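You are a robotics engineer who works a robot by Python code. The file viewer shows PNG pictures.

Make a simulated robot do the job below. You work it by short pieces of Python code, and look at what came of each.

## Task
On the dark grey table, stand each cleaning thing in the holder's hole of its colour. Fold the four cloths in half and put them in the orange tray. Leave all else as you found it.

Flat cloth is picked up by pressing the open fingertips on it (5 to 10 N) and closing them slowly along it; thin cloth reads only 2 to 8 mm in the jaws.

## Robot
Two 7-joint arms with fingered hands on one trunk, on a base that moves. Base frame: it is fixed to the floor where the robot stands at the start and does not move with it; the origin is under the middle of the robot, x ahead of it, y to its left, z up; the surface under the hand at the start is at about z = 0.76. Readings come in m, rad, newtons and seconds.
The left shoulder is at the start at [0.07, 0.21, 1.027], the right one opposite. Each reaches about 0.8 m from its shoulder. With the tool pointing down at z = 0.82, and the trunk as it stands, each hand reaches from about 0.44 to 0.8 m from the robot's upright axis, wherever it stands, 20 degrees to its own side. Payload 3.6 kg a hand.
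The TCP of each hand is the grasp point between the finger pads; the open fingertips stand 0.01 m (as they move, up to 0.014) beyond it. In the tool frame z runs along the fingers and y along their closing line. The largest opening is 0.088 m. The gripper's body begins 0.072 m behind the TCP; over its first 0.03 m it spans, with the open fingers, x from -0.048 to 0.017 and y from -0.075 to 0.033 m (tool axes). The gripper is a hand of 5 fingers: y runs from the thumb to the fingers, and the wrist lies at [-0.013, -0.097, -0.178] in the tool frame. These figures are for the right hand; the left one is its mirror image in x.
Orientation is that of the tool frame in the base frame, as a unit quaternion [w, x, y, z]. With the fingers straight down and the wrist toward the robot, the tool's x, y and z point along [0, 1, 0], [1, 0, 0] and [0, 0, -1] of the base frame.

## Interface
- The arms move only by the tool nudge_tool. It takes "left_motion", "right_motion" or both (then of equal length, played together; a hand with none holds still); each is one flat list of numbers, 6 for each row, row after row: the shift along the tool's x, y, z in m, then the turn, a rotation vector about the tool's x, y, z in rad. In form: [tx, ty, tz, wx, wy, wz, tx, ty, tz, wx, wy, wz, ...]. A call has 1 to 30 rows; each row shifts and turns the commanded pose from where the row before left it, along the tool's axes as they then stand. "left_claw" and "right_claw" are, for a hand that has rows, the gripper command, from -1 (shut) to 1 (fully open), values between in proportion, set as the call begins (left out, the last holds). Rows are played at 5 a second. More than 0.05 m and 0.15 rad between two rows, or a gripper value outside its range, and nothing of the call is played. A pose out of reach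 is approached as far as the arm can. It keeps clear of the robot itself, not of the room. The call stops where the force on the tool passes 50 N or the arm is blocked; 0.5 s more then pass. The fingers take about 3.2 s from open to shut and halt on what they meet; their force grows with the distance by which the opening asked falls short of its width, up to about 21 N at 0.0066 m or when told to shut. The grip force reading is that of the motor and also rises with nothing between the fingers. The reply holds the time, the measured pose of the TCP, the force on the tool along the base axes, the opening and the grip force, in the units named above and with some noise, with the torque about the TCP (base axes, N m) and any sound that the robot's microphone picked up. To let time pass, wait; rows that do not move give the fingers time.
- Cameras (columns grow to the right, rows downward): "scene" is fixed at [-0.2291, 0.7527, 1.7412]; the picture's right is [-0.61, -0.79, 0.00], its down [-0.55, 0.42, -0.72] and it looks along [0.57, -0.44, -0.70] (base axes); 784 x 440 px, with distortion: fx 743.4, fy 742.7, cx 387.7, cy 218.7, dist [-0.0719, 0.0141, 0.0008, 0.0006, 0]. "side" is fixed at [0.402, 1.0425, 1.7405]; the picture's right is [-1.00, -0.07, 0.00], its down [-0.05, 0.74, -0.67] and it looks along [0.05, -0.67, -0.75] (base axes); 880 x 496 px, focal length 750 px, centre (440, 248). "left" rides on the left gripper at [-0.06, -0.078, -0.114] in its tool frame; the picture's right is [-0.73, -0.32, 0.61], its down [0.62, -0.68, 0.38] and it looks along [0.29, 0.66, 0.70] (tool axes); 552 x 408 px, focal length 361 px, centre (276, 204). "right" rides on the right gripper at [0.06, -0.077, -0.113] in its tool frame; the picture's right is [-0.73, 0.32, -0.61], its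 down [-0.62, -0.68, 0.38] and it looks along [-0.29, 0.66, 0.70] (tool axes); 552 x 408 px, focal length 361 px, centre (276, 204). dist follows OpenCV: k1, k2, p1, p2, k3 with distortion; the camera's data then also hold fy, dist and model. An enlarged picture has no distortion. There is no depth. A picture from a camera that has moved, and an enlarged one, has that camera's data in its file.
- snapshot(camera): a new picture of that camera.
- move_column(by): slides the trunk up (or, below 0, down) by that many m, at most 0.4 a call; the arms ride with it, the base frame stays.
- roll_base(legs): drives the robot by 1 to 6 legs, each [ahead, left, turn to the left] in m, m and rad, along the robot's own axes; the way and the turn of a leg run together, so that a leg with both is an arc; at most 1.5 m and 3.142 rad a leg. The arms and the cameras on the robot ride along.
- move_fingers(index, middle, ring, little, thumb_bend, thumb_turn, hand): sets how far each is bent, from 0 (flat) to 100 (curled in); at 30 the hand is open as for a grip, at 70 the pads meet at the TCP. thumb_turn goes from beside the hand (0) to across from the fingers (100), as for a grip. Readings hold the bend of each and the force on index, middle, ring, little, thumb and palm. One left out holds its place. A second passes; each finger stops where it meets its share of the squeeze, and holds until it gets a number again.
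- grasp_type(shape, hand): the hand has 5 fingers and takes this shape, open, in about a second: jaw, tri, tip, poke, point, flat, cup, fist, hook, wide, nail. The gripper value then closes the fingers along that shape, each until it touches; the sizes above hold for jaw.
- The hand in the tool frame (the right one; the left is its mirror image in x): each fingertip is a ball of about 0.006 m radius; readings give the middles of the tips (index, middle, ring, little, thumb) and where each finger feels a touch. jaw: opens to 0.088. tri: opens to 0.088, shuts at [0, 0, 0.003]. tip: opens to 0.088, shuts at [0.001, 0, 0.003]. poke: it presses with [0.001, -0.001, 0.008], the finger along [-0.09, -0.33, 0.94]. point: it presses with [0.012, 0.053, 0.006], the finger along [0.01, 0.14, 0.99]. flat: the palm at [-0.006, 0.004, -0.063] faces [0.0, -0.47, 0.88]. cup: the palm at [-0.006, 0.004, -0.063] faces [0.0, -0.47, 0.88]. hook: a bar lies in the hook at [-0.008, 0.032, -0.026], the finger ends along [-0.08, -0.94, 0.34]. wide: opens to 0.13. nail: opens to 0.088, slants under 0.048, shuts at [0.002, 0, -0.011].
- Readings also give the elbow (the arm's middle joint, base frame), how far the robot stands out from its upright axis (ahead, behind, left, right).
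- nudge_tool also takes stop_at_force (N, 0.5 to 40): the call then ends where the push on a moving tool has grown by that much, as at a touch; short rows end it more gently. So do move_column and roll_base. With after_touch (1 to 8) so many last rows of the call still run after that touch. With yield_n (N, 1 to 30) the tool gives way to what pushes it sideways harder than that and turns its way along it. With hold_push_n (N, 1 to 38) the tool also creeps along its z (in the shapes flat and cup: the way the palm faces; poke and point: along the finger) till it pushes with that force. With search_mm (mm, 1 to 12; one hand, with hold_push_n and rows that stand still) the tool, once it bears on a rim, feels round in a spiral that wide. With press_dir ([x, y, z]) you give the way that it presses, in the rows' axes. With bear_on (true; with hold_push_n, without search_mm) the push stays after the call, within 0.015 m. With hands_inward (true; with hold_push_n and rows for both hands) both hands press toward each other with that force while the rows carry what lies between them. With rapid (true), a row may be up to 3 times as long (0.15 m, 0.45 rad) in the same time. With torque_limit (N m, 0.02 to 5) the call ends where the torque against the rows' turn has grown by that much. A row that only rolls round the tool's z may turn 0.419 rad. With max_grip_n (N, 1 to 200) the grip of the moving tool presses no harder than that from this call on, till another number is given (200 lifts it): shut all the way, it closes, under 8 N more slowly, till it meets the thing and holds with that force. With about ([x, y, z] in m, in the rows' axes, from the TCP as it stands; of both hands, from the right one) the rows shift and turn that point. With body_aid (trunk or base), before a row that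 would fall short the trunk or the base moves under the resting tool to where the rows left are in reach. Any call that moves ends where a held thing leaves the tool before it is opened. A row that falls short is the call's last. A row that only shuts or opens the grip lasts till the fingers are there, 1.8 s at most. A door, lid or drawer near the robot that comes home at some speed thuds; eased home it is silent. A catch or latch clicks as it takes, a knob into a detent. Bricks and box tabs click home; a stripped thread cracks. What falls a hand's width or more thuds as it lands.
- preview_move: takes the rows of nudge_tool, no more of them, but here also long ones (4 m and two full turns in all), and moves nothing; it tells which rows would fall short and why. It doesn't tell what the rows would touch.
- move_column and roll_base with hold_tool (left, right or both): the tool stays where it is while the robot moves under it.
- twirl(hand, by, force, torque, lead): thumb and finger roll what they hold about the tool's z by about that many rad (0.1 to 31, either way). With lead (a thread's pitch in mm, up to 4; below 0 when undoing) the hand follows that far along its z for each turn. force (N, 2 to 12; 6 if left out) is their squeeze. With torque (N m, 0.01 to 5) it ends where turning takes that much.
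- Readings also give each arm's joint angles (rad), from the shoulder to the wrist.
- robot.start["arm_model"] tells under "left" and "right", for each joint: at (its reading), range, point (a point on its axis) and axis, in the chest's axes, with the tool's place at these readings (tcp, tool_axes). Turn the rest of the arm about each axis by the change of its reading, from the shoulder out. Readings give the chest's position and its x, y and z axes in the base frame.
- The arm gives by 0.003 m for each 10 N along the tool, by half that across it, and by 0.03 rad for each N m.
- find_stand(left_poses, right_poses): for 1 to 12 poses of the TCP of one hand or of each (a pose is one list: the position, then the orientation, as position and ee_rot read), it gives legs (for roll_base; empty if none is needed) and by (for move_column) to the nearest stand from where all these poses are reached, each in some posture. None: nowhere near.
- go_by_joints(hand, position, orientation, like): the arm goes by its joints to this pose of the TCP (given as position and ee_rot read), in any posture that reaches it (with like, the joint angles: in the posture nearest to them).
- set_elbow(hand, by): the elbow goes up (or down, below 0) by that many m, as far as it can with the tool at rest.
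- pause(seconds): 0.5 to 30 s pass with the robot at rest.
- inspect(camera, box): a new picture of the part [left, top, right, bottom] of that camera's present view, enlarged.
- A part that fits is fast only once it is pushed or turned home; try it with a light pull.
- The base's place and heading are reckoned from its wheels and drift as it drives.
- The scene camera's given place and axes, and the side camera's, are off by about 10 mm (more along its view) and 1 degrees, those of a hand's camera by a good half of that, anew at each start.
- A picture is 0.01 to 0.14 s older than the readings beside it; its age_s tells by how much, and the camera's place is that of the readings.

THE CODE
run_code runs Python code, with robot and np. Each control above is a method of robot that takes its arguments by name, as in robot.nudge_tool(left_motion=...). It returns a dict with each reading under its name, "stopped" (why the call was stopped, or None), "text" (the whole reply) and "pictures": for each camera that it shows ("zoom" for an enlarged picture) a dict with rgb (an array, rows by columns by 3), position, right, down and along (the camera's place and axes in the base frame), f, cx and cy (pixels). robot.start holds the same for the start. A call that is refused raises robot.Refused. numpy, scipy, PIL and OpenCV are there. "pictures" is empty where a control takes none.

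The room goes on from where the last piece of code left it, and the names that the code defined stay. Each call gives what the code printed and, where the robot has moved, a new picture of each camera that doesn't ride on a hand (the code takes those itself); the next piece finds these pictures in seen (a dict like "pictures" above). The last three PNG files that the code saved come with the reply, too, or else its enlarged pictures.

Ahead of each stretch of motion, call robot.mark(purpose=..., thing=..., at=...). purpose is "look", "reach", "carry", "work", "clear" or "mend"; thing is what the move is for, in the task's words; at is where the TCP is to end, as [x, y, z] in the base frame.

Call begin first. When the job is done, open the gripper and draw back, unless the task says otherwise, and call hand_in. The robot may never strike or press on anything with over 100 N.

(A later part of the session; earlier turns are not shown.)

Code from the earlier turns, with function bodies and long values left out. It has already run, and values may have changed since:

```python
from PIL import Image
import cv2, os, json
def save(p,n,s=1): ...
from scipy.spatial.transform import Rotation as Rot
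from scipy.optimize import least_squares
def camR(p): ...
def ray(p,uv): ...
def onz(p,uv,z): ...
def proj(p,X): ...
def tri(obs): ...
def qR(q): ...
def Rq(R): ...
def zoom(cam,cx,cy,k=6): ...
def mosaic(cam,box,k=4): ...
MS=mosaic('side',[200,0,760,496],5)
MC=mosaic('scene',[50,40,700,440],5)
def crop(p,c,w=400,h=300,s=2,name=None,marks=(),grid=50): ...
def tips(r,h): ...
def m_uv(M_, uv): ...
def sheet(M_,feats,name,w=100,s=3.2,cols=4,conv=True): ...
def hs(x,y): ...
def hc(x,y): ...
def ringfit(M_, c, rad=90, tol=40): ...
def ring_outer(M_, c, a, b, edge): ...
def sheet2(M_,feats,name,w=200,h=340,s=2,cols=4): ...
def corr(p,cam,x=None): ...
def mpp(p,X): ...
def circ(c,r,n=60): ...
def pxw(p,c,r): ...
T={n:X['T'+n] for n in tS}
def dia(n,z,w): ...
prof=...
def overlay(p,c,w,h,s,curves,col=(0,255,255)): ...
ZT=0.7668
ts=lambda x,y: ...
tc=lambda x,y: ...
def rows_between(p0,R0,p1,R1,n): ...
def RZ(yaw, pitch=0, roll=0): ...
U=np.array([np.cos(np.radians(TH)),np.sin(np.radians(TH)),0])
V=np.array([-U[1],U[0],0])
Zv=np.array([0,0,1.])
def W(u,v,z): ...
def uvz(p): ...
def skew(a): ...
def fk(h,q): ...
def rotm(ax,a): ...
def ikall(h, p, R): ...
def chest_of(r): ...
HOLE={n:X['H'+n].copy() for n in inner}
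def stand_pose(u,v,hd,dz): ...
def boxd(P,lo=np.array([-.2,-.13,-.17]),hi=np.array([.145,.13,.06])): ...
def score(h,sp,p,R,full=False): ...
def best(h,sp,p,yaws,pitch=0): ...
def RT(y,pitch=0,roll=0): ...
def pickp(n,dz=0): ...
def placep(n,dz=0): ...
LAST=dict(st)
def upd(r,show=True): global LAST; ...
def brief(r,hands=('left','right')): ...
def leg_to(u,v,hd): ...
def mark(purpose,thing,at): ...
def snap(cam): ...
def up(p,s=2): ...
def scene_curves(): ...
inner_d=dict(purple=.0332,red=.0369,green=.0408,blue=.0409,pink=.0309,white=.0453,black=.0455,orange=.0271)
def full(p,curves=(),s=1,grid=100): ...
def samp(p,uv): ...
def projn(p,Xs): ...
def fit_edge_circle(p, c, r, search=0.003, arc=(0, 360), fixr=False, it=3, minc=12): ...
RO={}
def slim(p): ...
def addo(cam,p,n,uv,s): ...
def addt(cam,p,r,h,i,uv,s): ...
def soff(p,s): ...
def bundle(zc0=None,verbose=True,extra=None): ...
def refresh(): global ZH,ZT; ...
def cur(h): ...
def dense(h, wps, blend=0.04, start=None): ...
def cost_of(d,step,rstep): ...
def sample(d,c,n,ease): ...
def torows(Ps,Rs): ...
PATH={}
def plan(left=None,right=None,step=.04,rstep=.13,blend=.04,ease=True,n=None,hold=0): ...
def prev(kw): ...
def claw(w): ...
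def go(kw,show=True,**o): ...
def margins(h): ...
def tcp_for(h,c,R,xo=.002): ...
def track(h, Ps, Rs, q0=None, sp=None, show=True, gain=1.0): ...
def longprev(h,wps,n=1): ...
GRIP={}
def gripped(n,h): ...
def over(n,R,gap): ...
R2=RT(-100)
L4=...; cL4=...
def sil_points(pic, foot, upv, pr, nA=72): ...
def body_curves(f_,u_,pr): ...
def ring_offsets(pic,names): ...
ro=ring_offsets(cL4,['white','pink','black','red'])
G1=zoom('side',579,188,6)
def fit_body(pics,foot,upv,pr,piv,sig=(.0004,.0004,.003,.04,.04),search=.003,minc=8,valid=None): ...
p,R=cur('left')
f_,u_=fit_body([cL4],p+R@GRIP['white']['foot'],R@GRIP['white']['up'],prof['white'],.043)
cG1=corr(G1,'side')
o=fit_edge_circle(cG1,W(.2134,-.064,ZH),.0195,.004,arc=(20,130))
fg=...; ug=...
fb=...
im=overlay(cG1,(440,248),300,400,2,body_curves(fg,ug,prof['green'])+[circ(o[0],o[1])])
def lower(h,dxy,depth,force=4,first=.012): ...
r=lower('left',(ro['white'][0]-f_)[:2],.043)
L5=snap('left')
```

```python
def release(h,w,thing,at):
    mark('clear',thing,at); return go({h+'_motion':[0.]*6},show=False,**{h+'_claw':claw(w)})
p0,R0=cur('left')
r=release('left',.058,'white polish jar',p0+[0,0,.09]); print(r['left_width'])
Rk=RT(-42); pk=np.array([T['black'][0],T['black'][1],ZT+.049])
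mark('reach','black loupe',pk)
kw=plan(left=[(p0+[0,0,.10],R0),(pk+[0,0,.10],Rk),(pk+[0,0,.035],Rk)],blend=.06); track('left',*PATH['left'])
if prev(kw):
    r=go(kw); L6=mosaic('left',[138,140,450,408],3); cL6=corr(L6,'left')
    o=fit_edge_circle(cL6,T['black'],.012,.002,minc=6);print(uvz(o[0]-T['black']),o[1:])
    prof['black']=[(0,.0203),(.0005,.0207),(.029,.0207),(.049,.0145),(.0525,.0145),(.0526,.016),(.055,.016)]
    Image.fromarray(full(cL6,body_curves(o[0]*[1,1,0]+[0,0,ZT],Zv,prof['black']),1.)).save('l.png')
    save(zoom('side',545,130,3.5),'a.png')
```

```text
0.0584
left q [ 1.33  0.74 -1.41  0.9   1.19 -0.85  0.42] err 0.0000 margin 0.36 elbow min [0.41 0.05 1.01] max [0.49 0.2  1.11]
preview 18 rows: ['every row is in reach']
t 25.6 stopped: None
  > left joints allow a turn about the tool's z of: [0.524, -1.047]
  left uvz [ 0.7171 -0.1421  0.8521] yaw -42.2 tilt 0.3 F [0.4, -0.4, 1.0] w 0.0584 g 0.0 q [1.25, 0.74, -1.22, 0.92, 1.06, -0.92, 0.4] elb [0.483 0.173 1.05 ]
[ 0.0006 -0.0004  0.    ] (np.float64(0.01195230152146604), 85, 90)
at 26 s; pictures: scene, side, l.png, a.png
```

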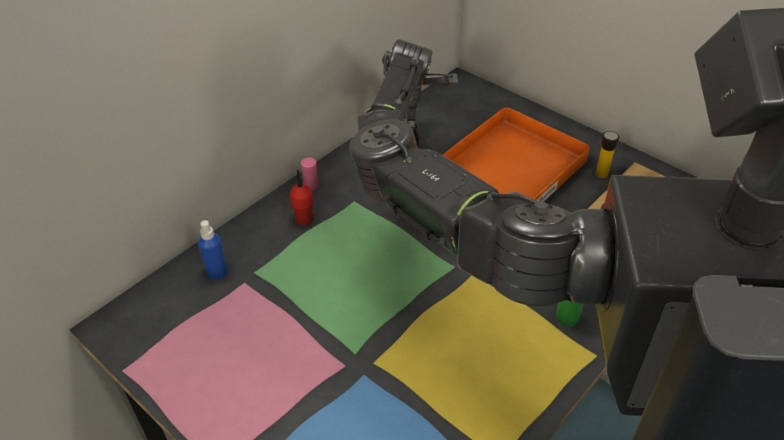

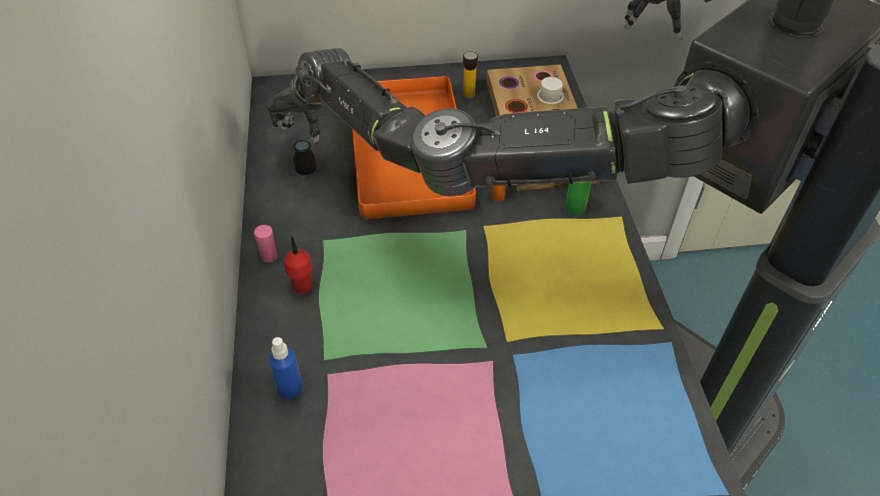

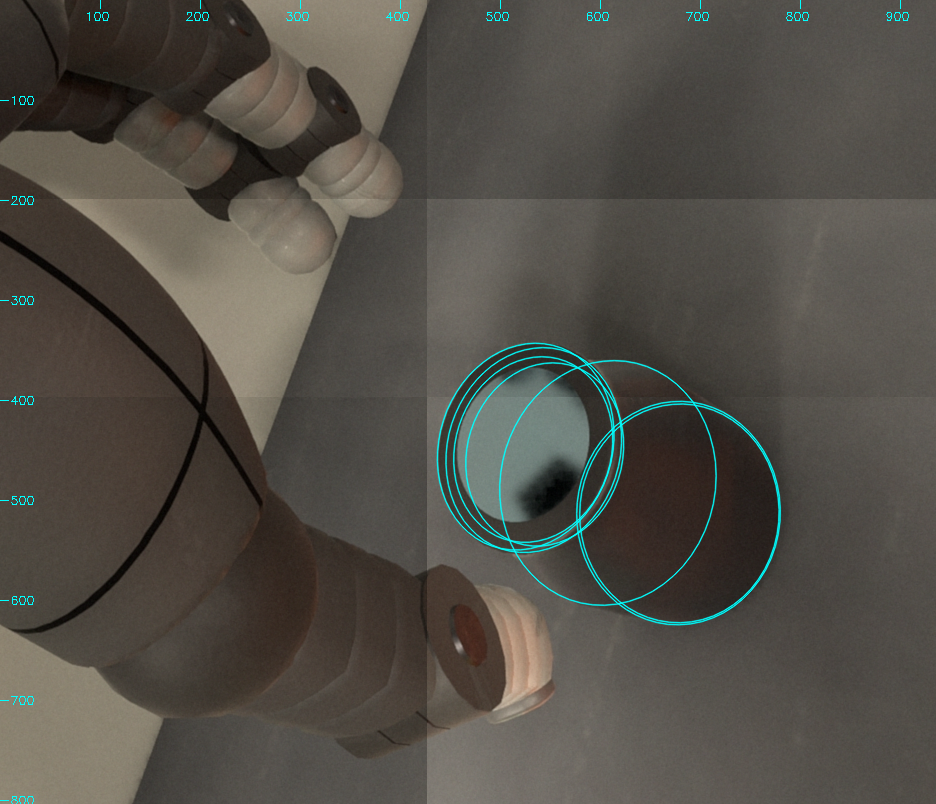

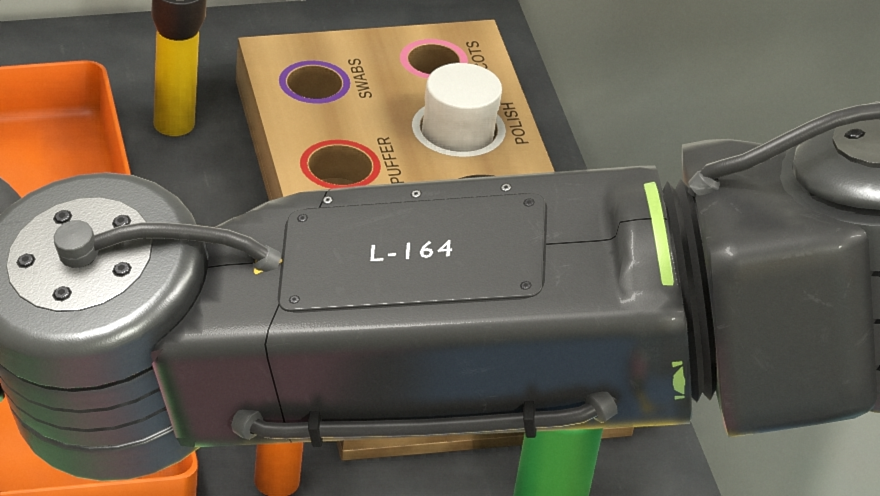

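```python
T['black'][:2]=o[0][:2]
def grasp(n,h,R,zh,thing,force=12,w=None):
    pg=np.array([T[n][0],T[n][1],ZT+zh]); mark('reach',thing,pg)
    go(plan(**{h:[(pg,R)]},step=.02),show=False,**({h+'_claw':claw(w)} if w else {}))
    r=go({h+'_motion':[0.]*6},max_grip_n=force,**{h+'_claw':-1}); print(r[h+'_fingertips'],r[h+'_finger forces']); gripped(n,h); GRIP[n]['zh']=zh
    return r[h+'_finger_force']>.7*force and r[h+'_width']>.008
def check_over(n,h,others=(),box=[170,170,450,408],k=3):
    M_=mosaic(h,box if h=='left' else [552-box[2],box[1],552-box[0],box[3]],k); c=corr(M_,h); ro=ring_offsets(c,[n]+list(others)); p,R=cur(h)
    ft=np.array(LAST[h+'_fingertips']); print('tips',ft[[0,1,4]].tolist())
    f_,u_=fit_body([c],p+R@GRIP[n]['foot'],R@GRIP[n]['up'],prof[n],GRIP[n]['zh']-.003); d=f_-ro[n][0]; print('foot - ring',uvz(d),'lean',np.degrees(uvz(u_)[:2]).round(1))
    Image.fromarray(full(c,[circ(ro[m][0],RO[m]) for m in ro]+body_curves(f_,u_,[prof[n][0],prof[n][-1]]),1.2)).save('l.png'); return d,u_,M_,ro
ok=grasp('black','left',Rk,.048,'black loupe')
if ok:
    R2=RT(-105); p2=over('black',R2,.012); p0,R0=cur('left'); mark('carry','black loupe',over('black',R2,-.026))
    kw=plan(left=[(p0+[0,0,.10],R0),(W(.36,-.185,.935),None),(p2+[0,0,.06],R2),(p2,R2)],blend=.06); track('left',*PATH['left'])
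    if prev(kw): go(kw); d,u_,M7,ro=check_over('black','left',['orange','green'])
```

```text
t 28.8 stopped: None
  > left joints allow a turn about the tool's z of: [0.524, -0.873]
  left uvz [ 0.7165 -0.1414  0.8139] yaw -42.2 tilt 0.3 F [0.6, -0.8, 0.3] w 0.0238 g 9.7 q [1.2, 0.7, -1.22, 0.85, 1.06, -0.85, 0.38] elb [0.476 0.165 1.034]
[[-0.0065, 0.015, 0.0031], [0.0073, 0.0161, 0.0028], [0.0208, -0.0058, -0.0509], [0.0292, -0.0066, -0.0554], [0.0006, -0.0219, 0.0026]] [3.7, 4.8, 0.0, 0.1, 8.5, 0.0]
foot in tool [0.     0.0007 0.0474]
left q [ 1.43  0.5  -1.69  2.04  0.92 -0.96  0.8 ] err 0.0000 margin 0.35 elbow min [0.46 0.1  1.03] max [0.5  0.22 1.12]
preview 18 rows: ['every row is in reach']
t 33.7 stopped: None
  > left joints allow a turn about the tool's z of: [2.269, -2.269]
  left uvz [ 0.214  -0.1963  0.8572] yaw -104.9 tilt 0.5 F [0.4, -0.4, 0.3] w 0.023 g 12.4 q [1.24, 0.5, -1.49, 2.05, 0.88, -1.1, 0.68] elb [0.453 0.109 1.027]
black [-0.0009 -0.0004  0.    ] (59, 90)
orange [-0.0009 -0.0005  0.    ] (24, 90)
tips [[-0.0077, 0.016, 0.0034], [0.0074, 0.0151, 0.0027], [0.0002, -0.0213, 0.0023]]
body fit shift [-0.0001  0.     -0.001 ] tilt deg [ 0.9 -0.6] inl 43 / 85
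foot - ring [ 0.0017 -0.0003  0.0108] lean [-0.6 -0. ]
at 34 s; pictures: scene, side, l.png
```

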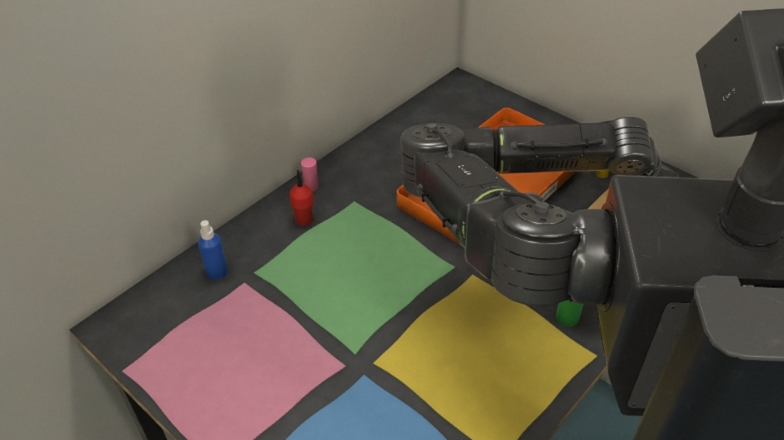

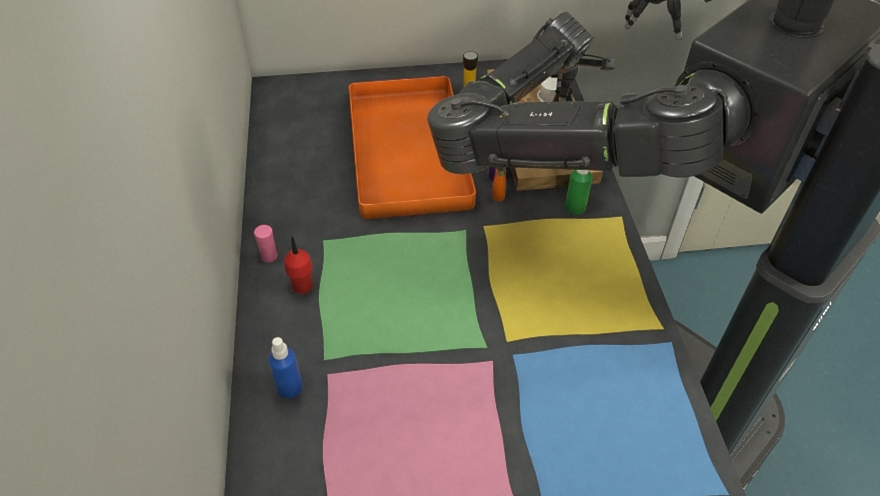

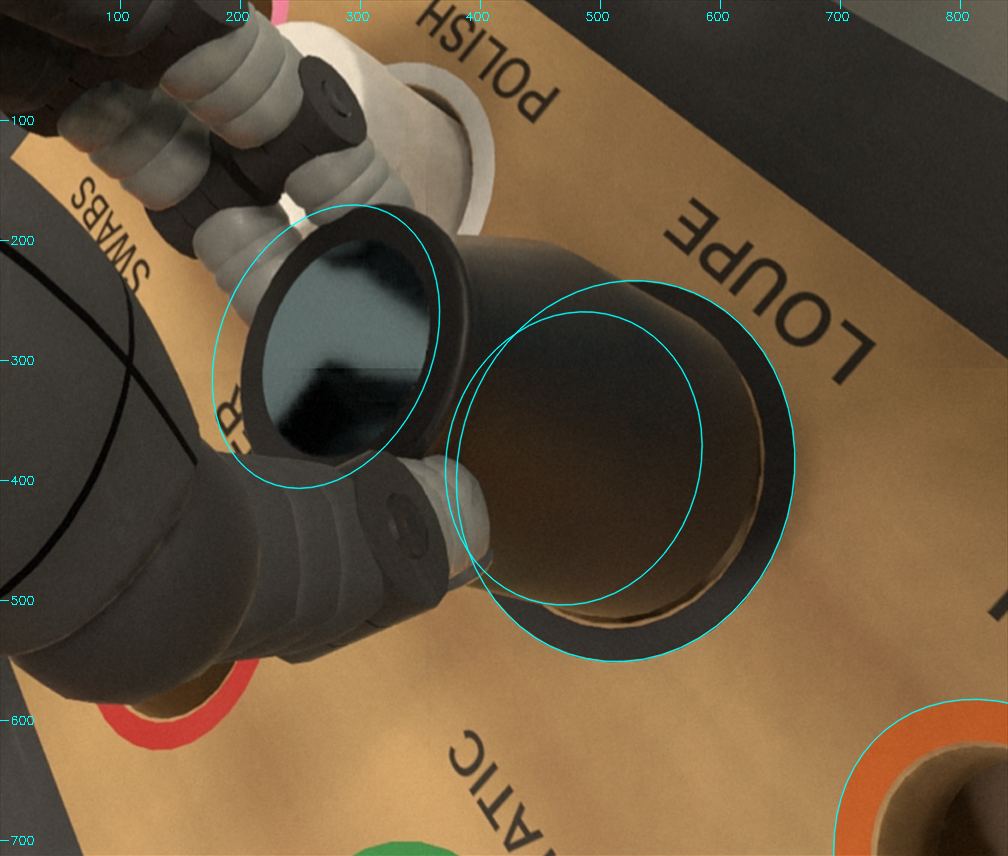

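```python
from scipy.spatial import ConvexHull
def polyd(P,q):
    a=P;b=np.roll(P,-1,0);e=b-a;t=np.clip(((q[:,None]-a)*e).sum(2)/(e*e).sum(1),0,1);dd=np.linalg.norm(q[:,None]-(a+t[...,None]*e),axis=2).min(1)
    return dd*np.array([-cv2.pointPolygonTest(P.astype(np.float32),tuple(map(float,x)),False) for x in q])
def manual_fit(pic,f0,u0,groups,piv,sig=(.003,.003,.003,.2,.2),pxs=1.5):
    # groups: (list of (z,r) circles whose hull the points lie on, points)
    def pose(v):
        u=Rot.from_rotvec([v[3],v[4],0]).apply(u0); return f0+piv*u0+v[:3]-piv*u,u
    def res(v):
        f_,u_=pose(v); out=[]
        for g in groups:
            pc=g[2] if len(g)>2 else pic
            uv=projn(pc,np.concatenate(body_curves(f_,u_,g[0]))); out.append(polyd(uv[ConvexHull(uv).vertices],np.array(g[1],float))/pxs)
        return np.r_[np.concatenate(out),v/sig]
    s=least_squares(res,np.zeros(5),x_scale=np.array(sig),diff_step=None); print('manual fit',uvz(s.x[:3]),np.degrees(s.x[3:]).round(1),'res',s.fun[:-5].round(1))
    return pose(s.x)
c7=corr(M7,'left'); p,R=cur('left'); A=lambda L,s=1.2:np.array(L,float)/s
f_,u_=manual_fit(c7,p+R@GRIP['black']['foot'],R@GRIP['black']['up'],[([(.055,.012)],A([(263,370),(372,239),(431,310),(285,295),(410,392),(275,425)])),([(0,.0205),(.029,.0207)],A([(520,238),(600,268),(700,322),(745,380),(759,450),(745,520),(700,585),(620,614),(540,603)]))],.045)
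print(uvz(f_-ro['black'][0]),np.degrees(uvz(u_)[:2]), 'in tool',R.T@(f_+.045*u_-p))
Image.fromarray(full(c7,body_curves(f_,u_,[(0,.0205),(.029,.0207),(.055,.016),(.055,.012)]),1.2)).save('l.png'); save(zoom('side',555,90,6),'a.png')
```

```text
manual fit [-0.0031  0.0051  0.0008] [3.1 3.3] res [ 0.1 -0.6  1.   0.4 -0.8 -0.5  0.1 -0.4  1.6 -0.2 -0.5 -0.3  0.6 -0.6  1.4]
[-0.004   0.0071  0.0127] [ 2.784  -2.9488] in tool [-0.0041 -0.0036  0.0015]
at 34 s; pictures: l.png, a.png
```

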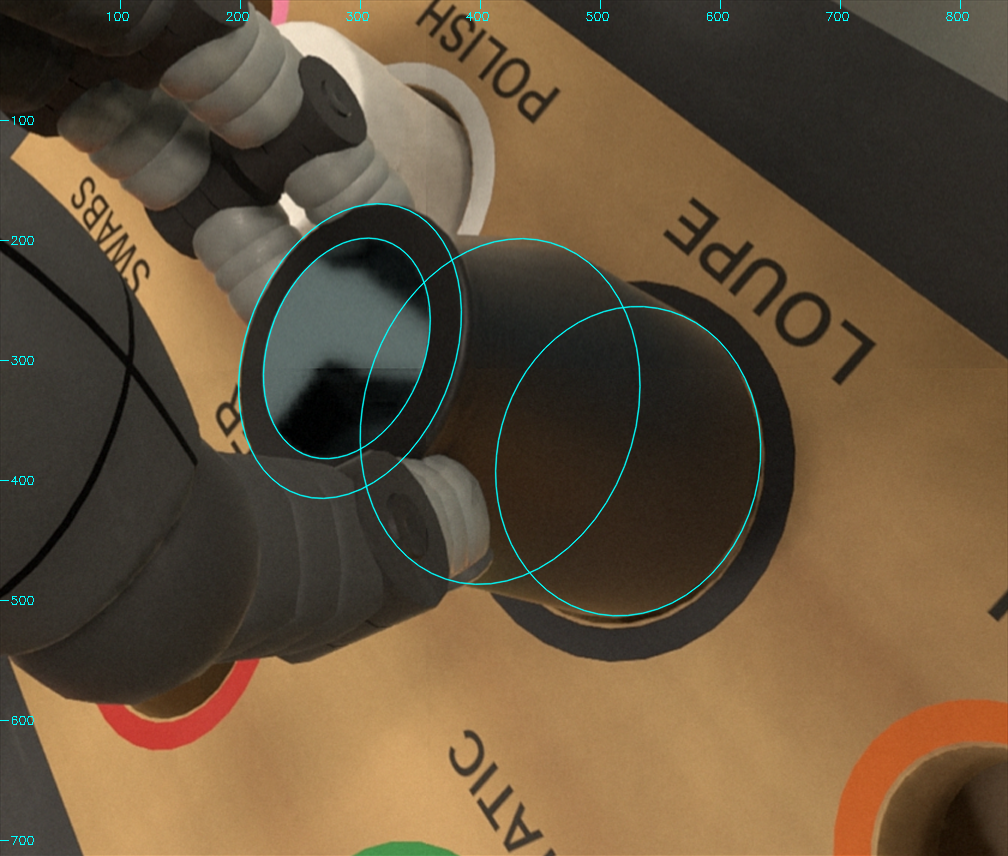

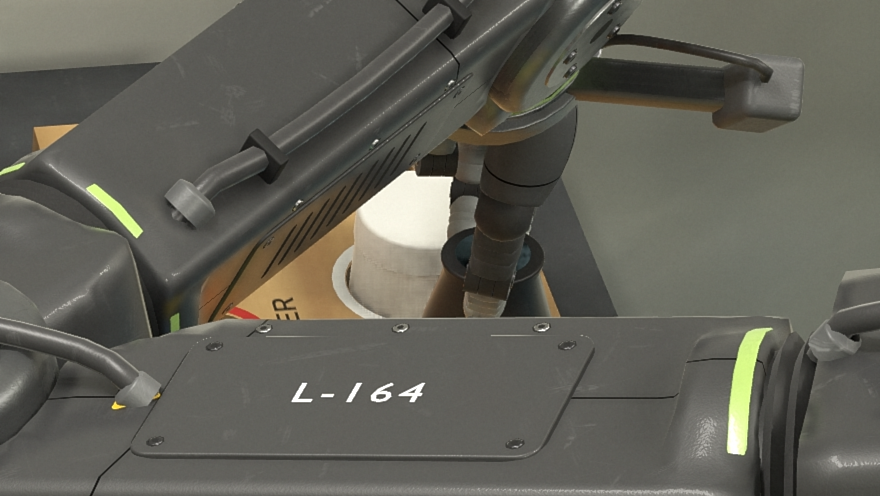

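```python
Z7=zoom('side',555,90,6); cZ7=corr(Z7,'side')
im=overlay(cZ7,(490,260),200,160,6,body_curves(f_,u_,[(.029,.0207),(.055,.016),(.055,.012)])); 
ft=tips(LAST,'left')+qR(LAST['left_ee_rot'])@[0,0,-.005]
im2=crop(cZ7,(490,260),200,160,6,marks=[proj(cZ7,x) for x in ft[[0,1,4]]],grid=10)
Image.fromarray(np.vstack([im,im2])[::1]).resize((900,1440)).save('a.png')
print(LAST['left_fingertips'],LAST['left_finger forces'],LAST['text'][-900:])
```

```text
[[-0.0077, 0.016, 0.0034], [0.0074, 0.0151, 0.0027], [0.0215, -0.0045, -0.0552], [0.0312, -0.004, -0.0587], [0.0002, -0.0213, 0.0023]] [7.3, 7.2, 0.1, 0.1, 12.1, 0.0] 
right_position: [0.074, -0.2811, 0.9194]
right_ee_rot: [0.001, 0.822, 0.569, 0.004]
right_wrist_force: [-0.5, -0.5, 0.0]
right_torque: [0.06, -0.06, 0.04]
right_width: 0.0877
right_finger_force: 0.0
right_shape: jaw
right_bend: [30.0, 30.0, 30.0, 30.0, 30.0, 97.0]
right_finger forces: [0.0, 0.0, 0.1, 0.0, 0.1, 0.0]
right_fingertips: [[0.005, 0.0492, 0.0021], [-0.0085, 0.049, 0.0028], [-0.0231, 0.0493, -0.0004], [-0.0374, 0.0476, -0.0162], [0.0004, -0.0508, 0.0016]]
right_joint angles: [2.079, 1.58, -2.162, 2.512, -2.051, 0.997, -2.423]
right_elbow: [-0.313, -0.294, 1.113]
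left joints allow a turn about the tool's z of: [2.269, -2.269]
trunk travel left (down, up): [-0.653, 0.287]
robot x, y, heading: [-0.0508, 0.1607, -0.705]
stands out: [0.48, 0.27, 0.39, 0.58]
chest position: [-0.0494, 0.1594, 1.1167]
chest axes: [[0.76, -0.6499, -0.0022], [0.6499, 0.76, 0.001], [0.001, -0.0021, 1.0]]
at 34 s; pictures: a.png
```

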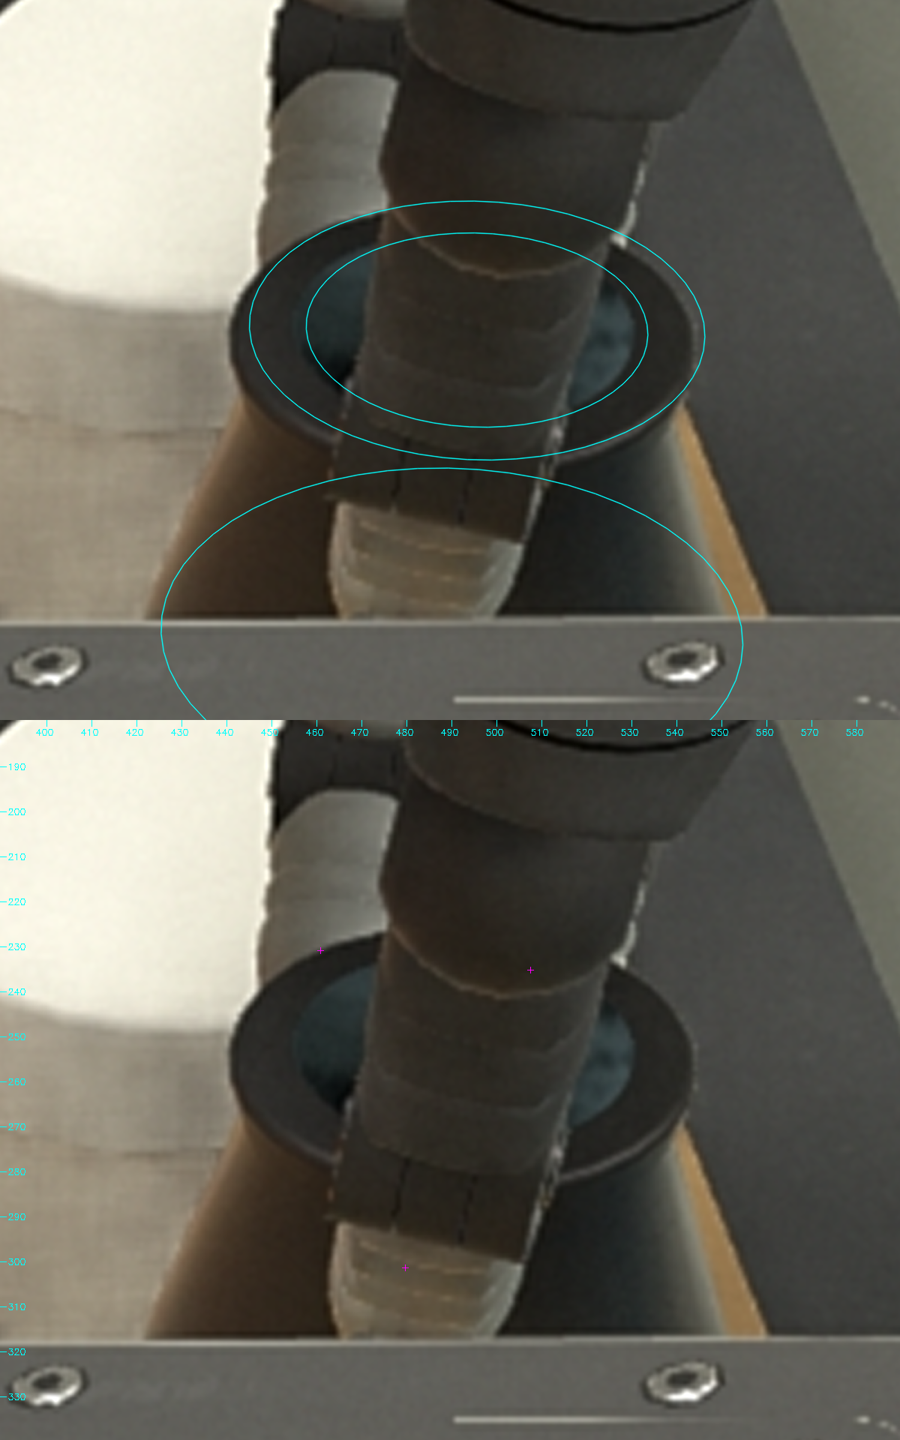

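```python
def seat(h,f_,u_,ring,frac=1.,force=4,extra=.004,pre=.004):
    p,R=cur(h); Q=Rot.from_rotvec(Rot.align_vectors([Zv],[u_])[0].as_rotvec()*frac).as_matrix(); gap=f_[2]-ring[2]
    f1=np.array([ring[0],ring[1],ring[2]+min(gap,max(pre,gap-.006))]); p1=f1+Q@(p-f_); R1=Q@R; depth=f1[2]-ring[2]+.0255+extra; n=int(np.ceil(depth/.005))
    Ps=[p,(p+p1)/2,p1]+[p1-[0,0,depth*(i+1)/n] for i in range(n)]; Rm=Rot.from_rotvec(Rot.from_matrix(Q).as_rotvec()/2).as_matrix()@R
    r=go({h+'_motion':torows(np.array(Ps),np.array([R,Rm]+[R1]*(n+1)))},stop_at_force=force)
    pn,Rn=cur(h); fz=(pn+Rn@(R.T@(f_-p)))[2]-ring[2]; print('foot below ring',-fz,'fingers',r[h+'_finger forces']); 
    s=snap(h); Image.fromarray(full(corr(up(s),h),[],1.)).save('l.png'); return -fz
rd=(f_-c7['position'])/np.linalg.norm(f_-c7['position'])
mark('carry','black loupe',over('black',R2,-.026))
seat('left',f_+.0012*rd,u_,ro['black'][0])
```

```text
t 36.5 stopped: stopped in row 10 (left hand): the force on the tool changed by as much as was asked; the commanded pose now lies on the row's line, as far along as the tool got
  > left joints allow a turn about the tool's z of: [2.618, -0.524]
  > stopped in row 10 (left hand): the force on the tool changed by as much as was asked; the commanded pose now lies on the row's line, as far along as the tool got
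  left uvz [ 0.2153 -0.2012  0.8209] yaw -105.0 tilt 4.2 F [0.2, 0.3, 0.2] w 0.0241 g 12.5 q [1.16, 0.49, -1.54, 2.02, 0.7, -1.05, 0.7] elb [0.446 0.113 1.004]
foot below ring 0.025056775906286854 fingers [6.9, 7.0, 0.1, 0.1, 11.9, 0.1]
at 36 s; pictures: scene, side, l.png
```

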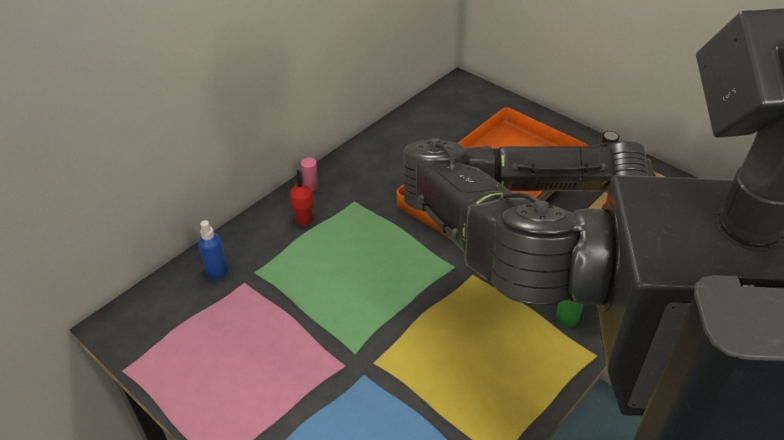

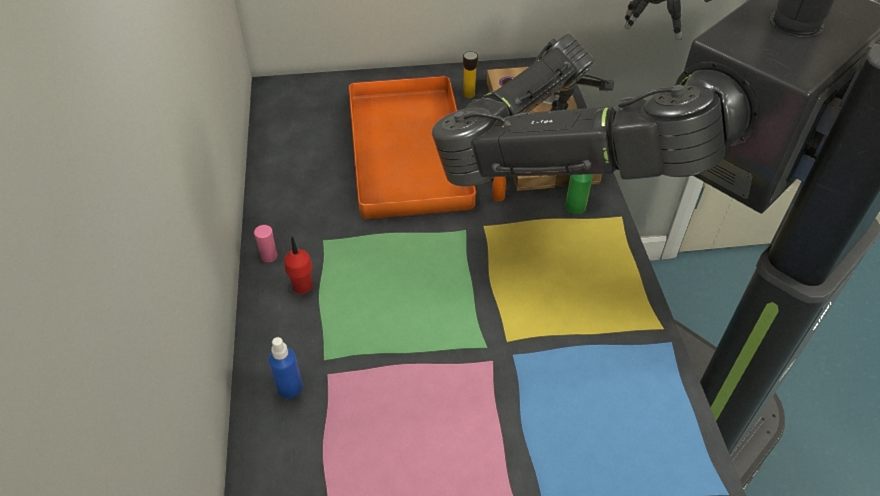

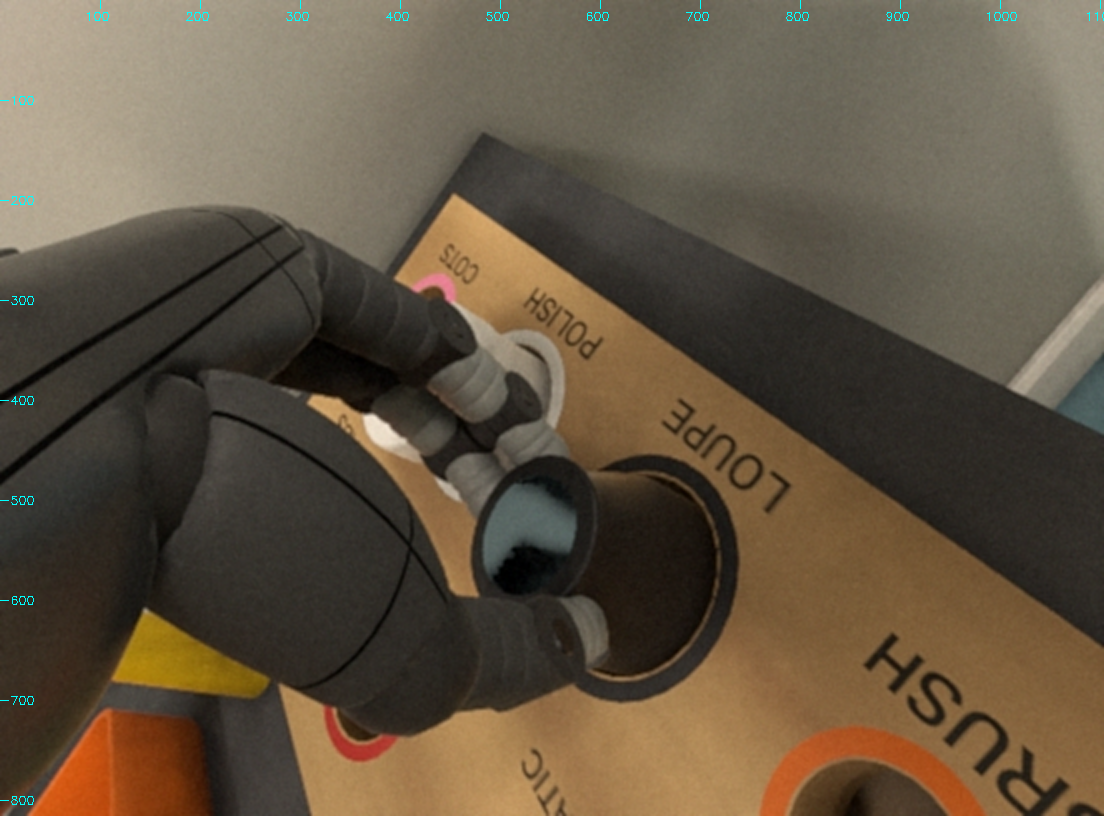

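```python
p0,R0=cur('left')
r=release('left',.046,'black loupe',p0+[0,0,.09]); print(r['left_width'])
Rk=RT(5,12); pk=np.array([T['pink'][0],T['pink'][1],ZT+.055])
mark('reach','pink tube of cots',pk)
kw=plan(left=[(p0+[0,0,.11],R0),(W(.42,-.15,.945),None),(pk+[0,0,.10]-.04*U-.015*V,Rk),(pk+[0,0,.035]-.003*U,Rk)],blend=.06); track('left',*PATH['left'])
prof['pink']=[(0,.0135),(.0005,.0139),(.052,.0139),(.0522,.0146),(.0625,.0146),(.0635,.0138)]
def look_thing(n,h,box=[170,170,450,408],k=3,piv=0):
    M_=mosaic(h,box if h=='left' else [552-box[2],box[1],552-box[0],box[3]],k); c=corr(M_,h)
    f_,u_=fit_body([c],np.array([T[n][0],T[n][1],ZT]),Zv,prof[n],0,sig=(.002,.002,.0003,.001,.001))
    Image.fromarray(full(c,body_curves(f_,u_,[prof[n][0],prof[n][-1]]),1.2)).save('l.png'); return f_
if prev(kw):
    r=go(kw); fp=look_thing('pink','left'); save(zoom('side',275,200,4),'a.png')
```

```text
0.0451
left q [ 1.31  1.22 -1.57  1.4   0.64 -1.11  1.51] err 0.0000 margin 0.10 elbow min [0.45 0.1  1.01] max [0.5  0.33 1.13]
preview 21 rows: ['every row is in reach']
t 43.4 stopped: None
  > left joints allow a turn about the tool's z of: [0.873, -1.222]
  left uvz [0.7757 0.0797 0.8571] yaw 5.1 tilt 12.0 F [0.3, -0.4, 0.9] w 0.0452 g 0.1 q [1.23, 1.23, -1.45, 1.42, 0.61, -1.14, 1.48] elb [0.486 0.32  1.077]
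body fit shift [-0.     -0.0002  0.0001] tilt deg [-0.  0.] inl 169 / 171
at 43 s; pictures: scene, side, l.png, a.png
```

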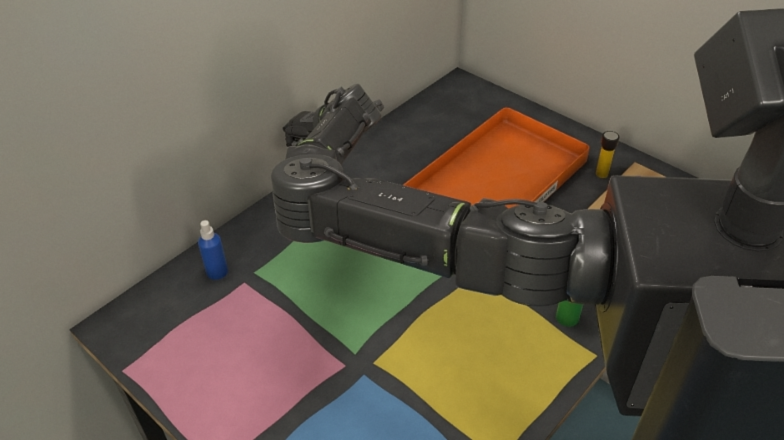

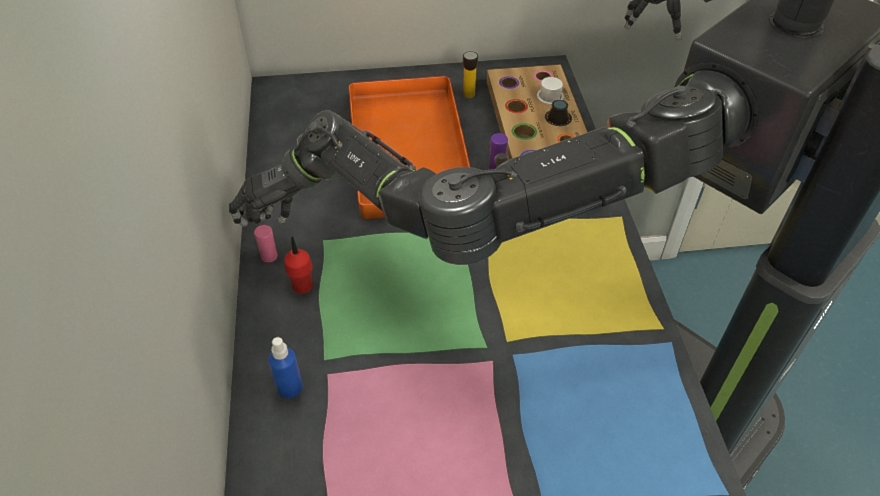

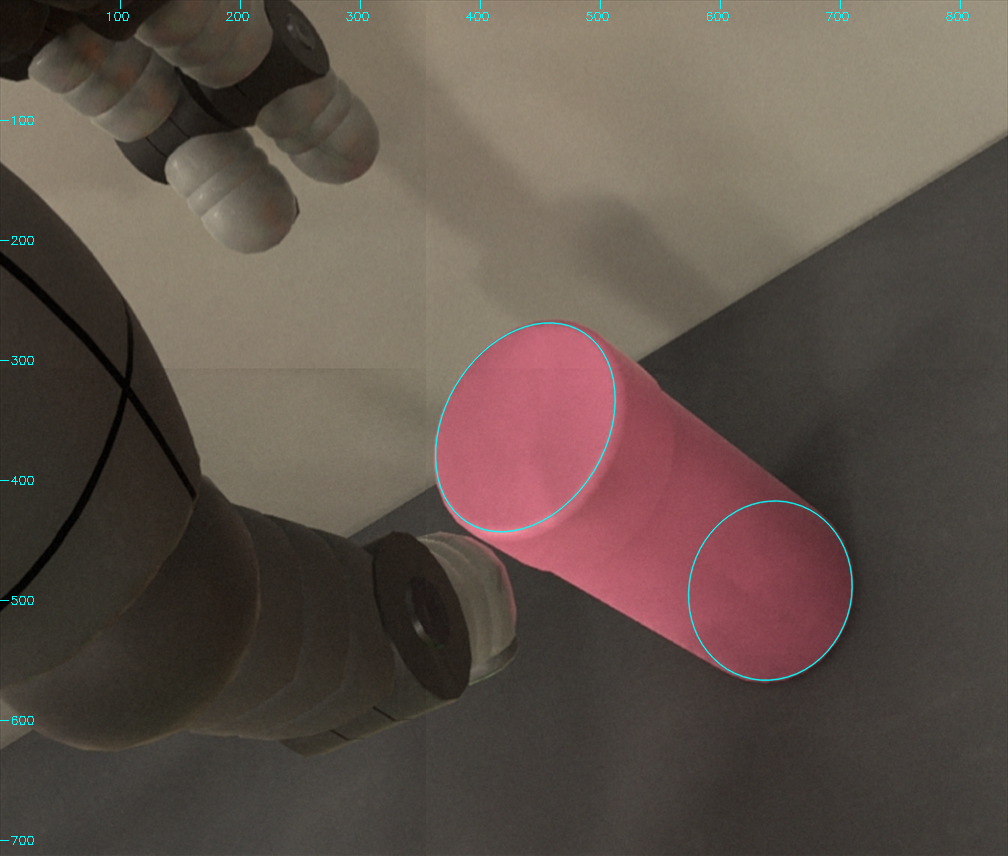

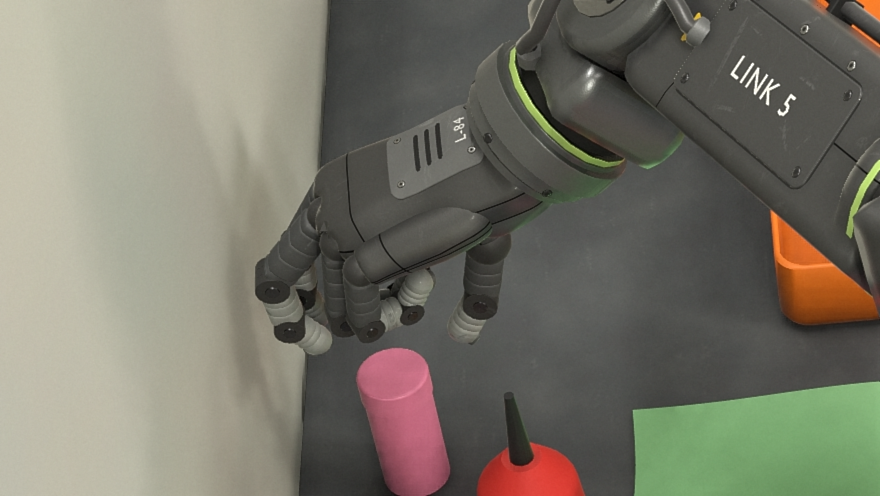

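```python
T['pink'][:2]=fp[:2]-.0006*U[:2]
ok=grasp('pink','left',Rk,.052,'pink tube of cots',w=.040)
print(ok)
if ok:
    R2=RT(-112,12); p2=over('pink',R2,.012); p0,R0=cur('left'); mark('carry','pink tube of cots',over('pink',R2,-.026))
    kw=plan(left=[(p0+[0,0,.04]-.004*U,R0),(p0+[0,0,.11]-.07*U-.03*V,R0),(W(.36,-.2,.945),None),(p2+[0,0,.07],R2),(p2,R2)],blend=.06); track('left',*PATH['left'])
    if prev(kw): go(kw); d,u_,M7,ro=check_over('pink','left',['purple'])
```

```text
t 46.1 stopped: None
  > left joints allow a turn about the tool's z of: [0.698, -1.222]
  left uvz [0.7784 0.0768 0.8186] yaw 5.1 tilt 12.0 F [0.3, -1.0, 1.0] w 0.0235 g 10.3 q [1.16, 1.18, -1.46, 1.35, 0.57, -1.07, 1.54] elb [0.487 0.309 1.062]
[[-0.0075, 0.0161, 0.0027], [0.0072, 0.0177, 0.0034], [0.0212, -0.0064, -0.0505], [0.0302, -0.0065, -0.0556], [0.0002, -0.019, 0.0015]] [3.5, 4.6, 0.0, 0.1, 7.9, 0.0]
foot in tool [ 0.0006 -0.0106  0.051 ]
True
left q [ 1.29  0.25 -1.52  1.49  1.08 -0.7   0.3 ] err 0.0032 margin 0.00 elbow min [0.41 0.04 1.04] max [0.5  0.33 1.12]
preview 23 rows: ['every row is in reach']
t 51.7 stopped: None
  > left joints allow a turn about the tool's z of: [0.0, -2.094]
  left uvz [ 0.2125 -0.3343  0.8611] yaw -112.1 tilt 11.9 F [-0.2, 0.3, 0.3] w 0.0218 g 12.2 q [1.44, 0.25, -1.72, 1.51, 1.13, -0.57, 0.43] elb [0.414 0.036 1.073]
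pink [-0.0001  0.0002  0.    ] (64, 90)
tips [[-0.0075, 0.0161, 0.0027], [0.0072, 0.0177, 0.0034], [0.0002, -0.019, 0.0015]]
body fit shift [-0.0003  0.     -0.0012] tilt deg [-0.6  0.1] inl 126 / 148
foot - ring [-0.0016  0.0004  0.0098] lean [0.1 0.5]
at 52 s; pictures: scene, side, l.png
```

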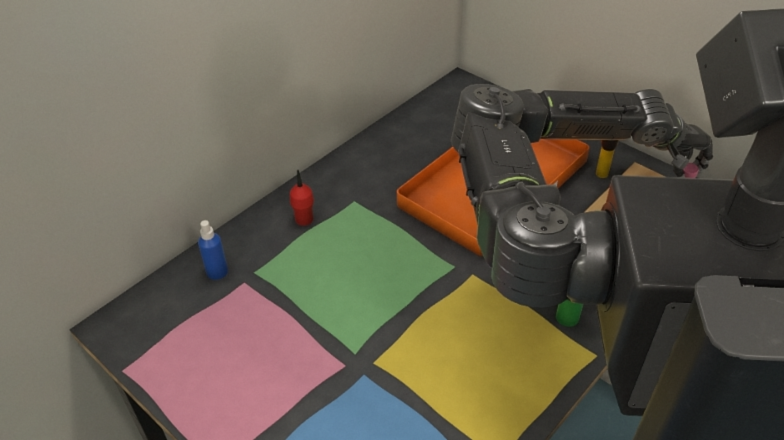

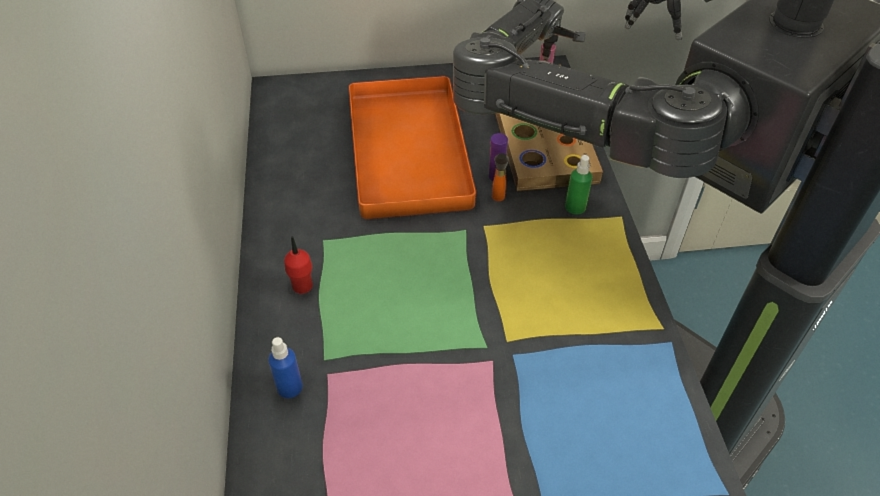

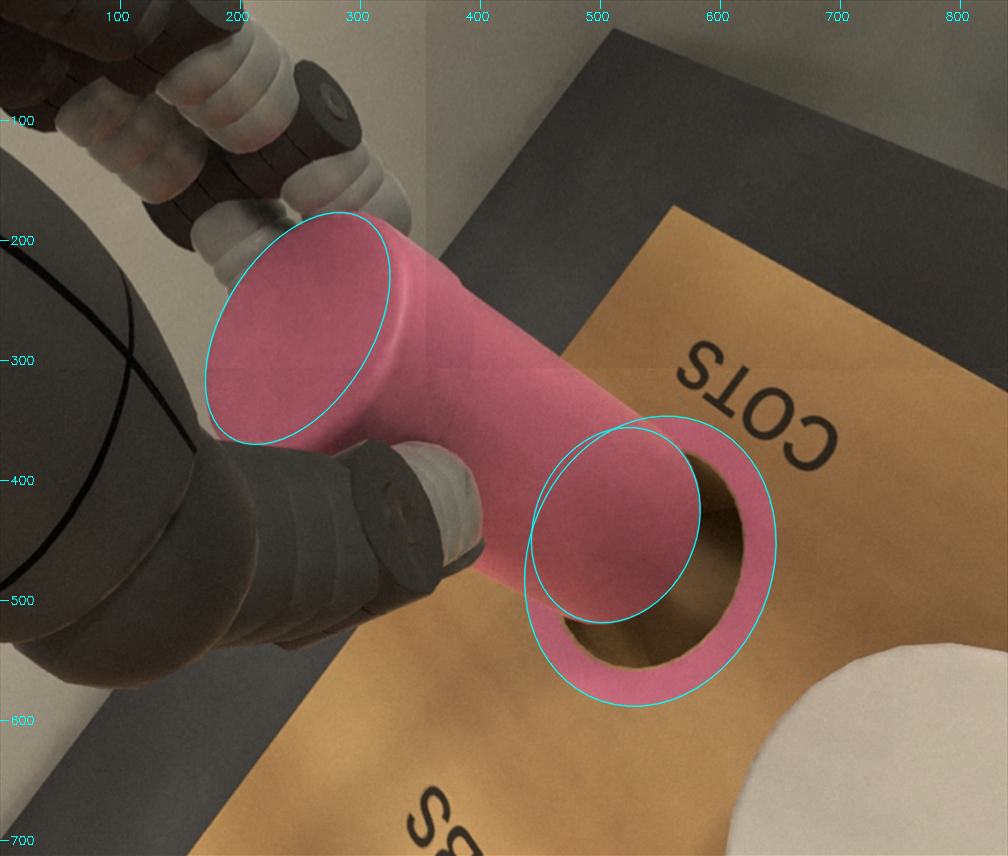

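```python
G2=zoom('side',560,170,6); cG2=corr(G2,'side'); o=fit_edge_circle(cG2,HOLE['yellow'],.0192,.002); print(uvz(o[0]),o[1:]); HOLE['yellow']=o[0]; RO['yellow']=o[1]
fg,ug=fit_body([cG2],np.array([T['green'][0],T['green'][1],ZT]),Zv,prof['green'],0,sig=(.003,.003,.0002,.001,.001)); T['green']=fg+[0,0,.12]
save(G2,'a.png',1.4)
mark('carry','pink tube of cots',over('pink',R2,-.026))
dep=seat('left',ro['pink'][0]+d,u_,ro['pink'][0],frac=0.)
```

```text
[ 0.213  -0.0667  0.7981] (np.float64(0.018879389327840453), 59, 90)
body fit shift [-0.0002 -0.0005  0.    ] tilt deg [ 0. -0.] inl 107 / 137
t 54.4 stopped: stopped in row 9 (left hand): the force on the tool changed by as much as was asked; the commanded pose now lies on the row's line, as far along as the tool got
  > left joints allow a turn about the tool's z of: [0.0, -2.094]
  > stopped in row 9 (left hand): the force on the tool changed by as much as was asked; the commanded pose now lies on the row's line, as far along as the tool got
  left uvz [ 0.2149 -0.3354  0.8257] yaw -112.1 tilt 11.9 F [0.5, -0.7, 0.3] w 0.0222 g 12.0 q [1.39, 0.23, -1.76, 1.45, 1.08, -0.51, 0.42] elb [0.408 0.034 1.056]
foot below ring 0.025609840845701504 fingers [5.4, 5.9, 0.0, 0.0, 11.2, 0.0]
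at 54 s; pictures: scene, side, a.png, l.png
```

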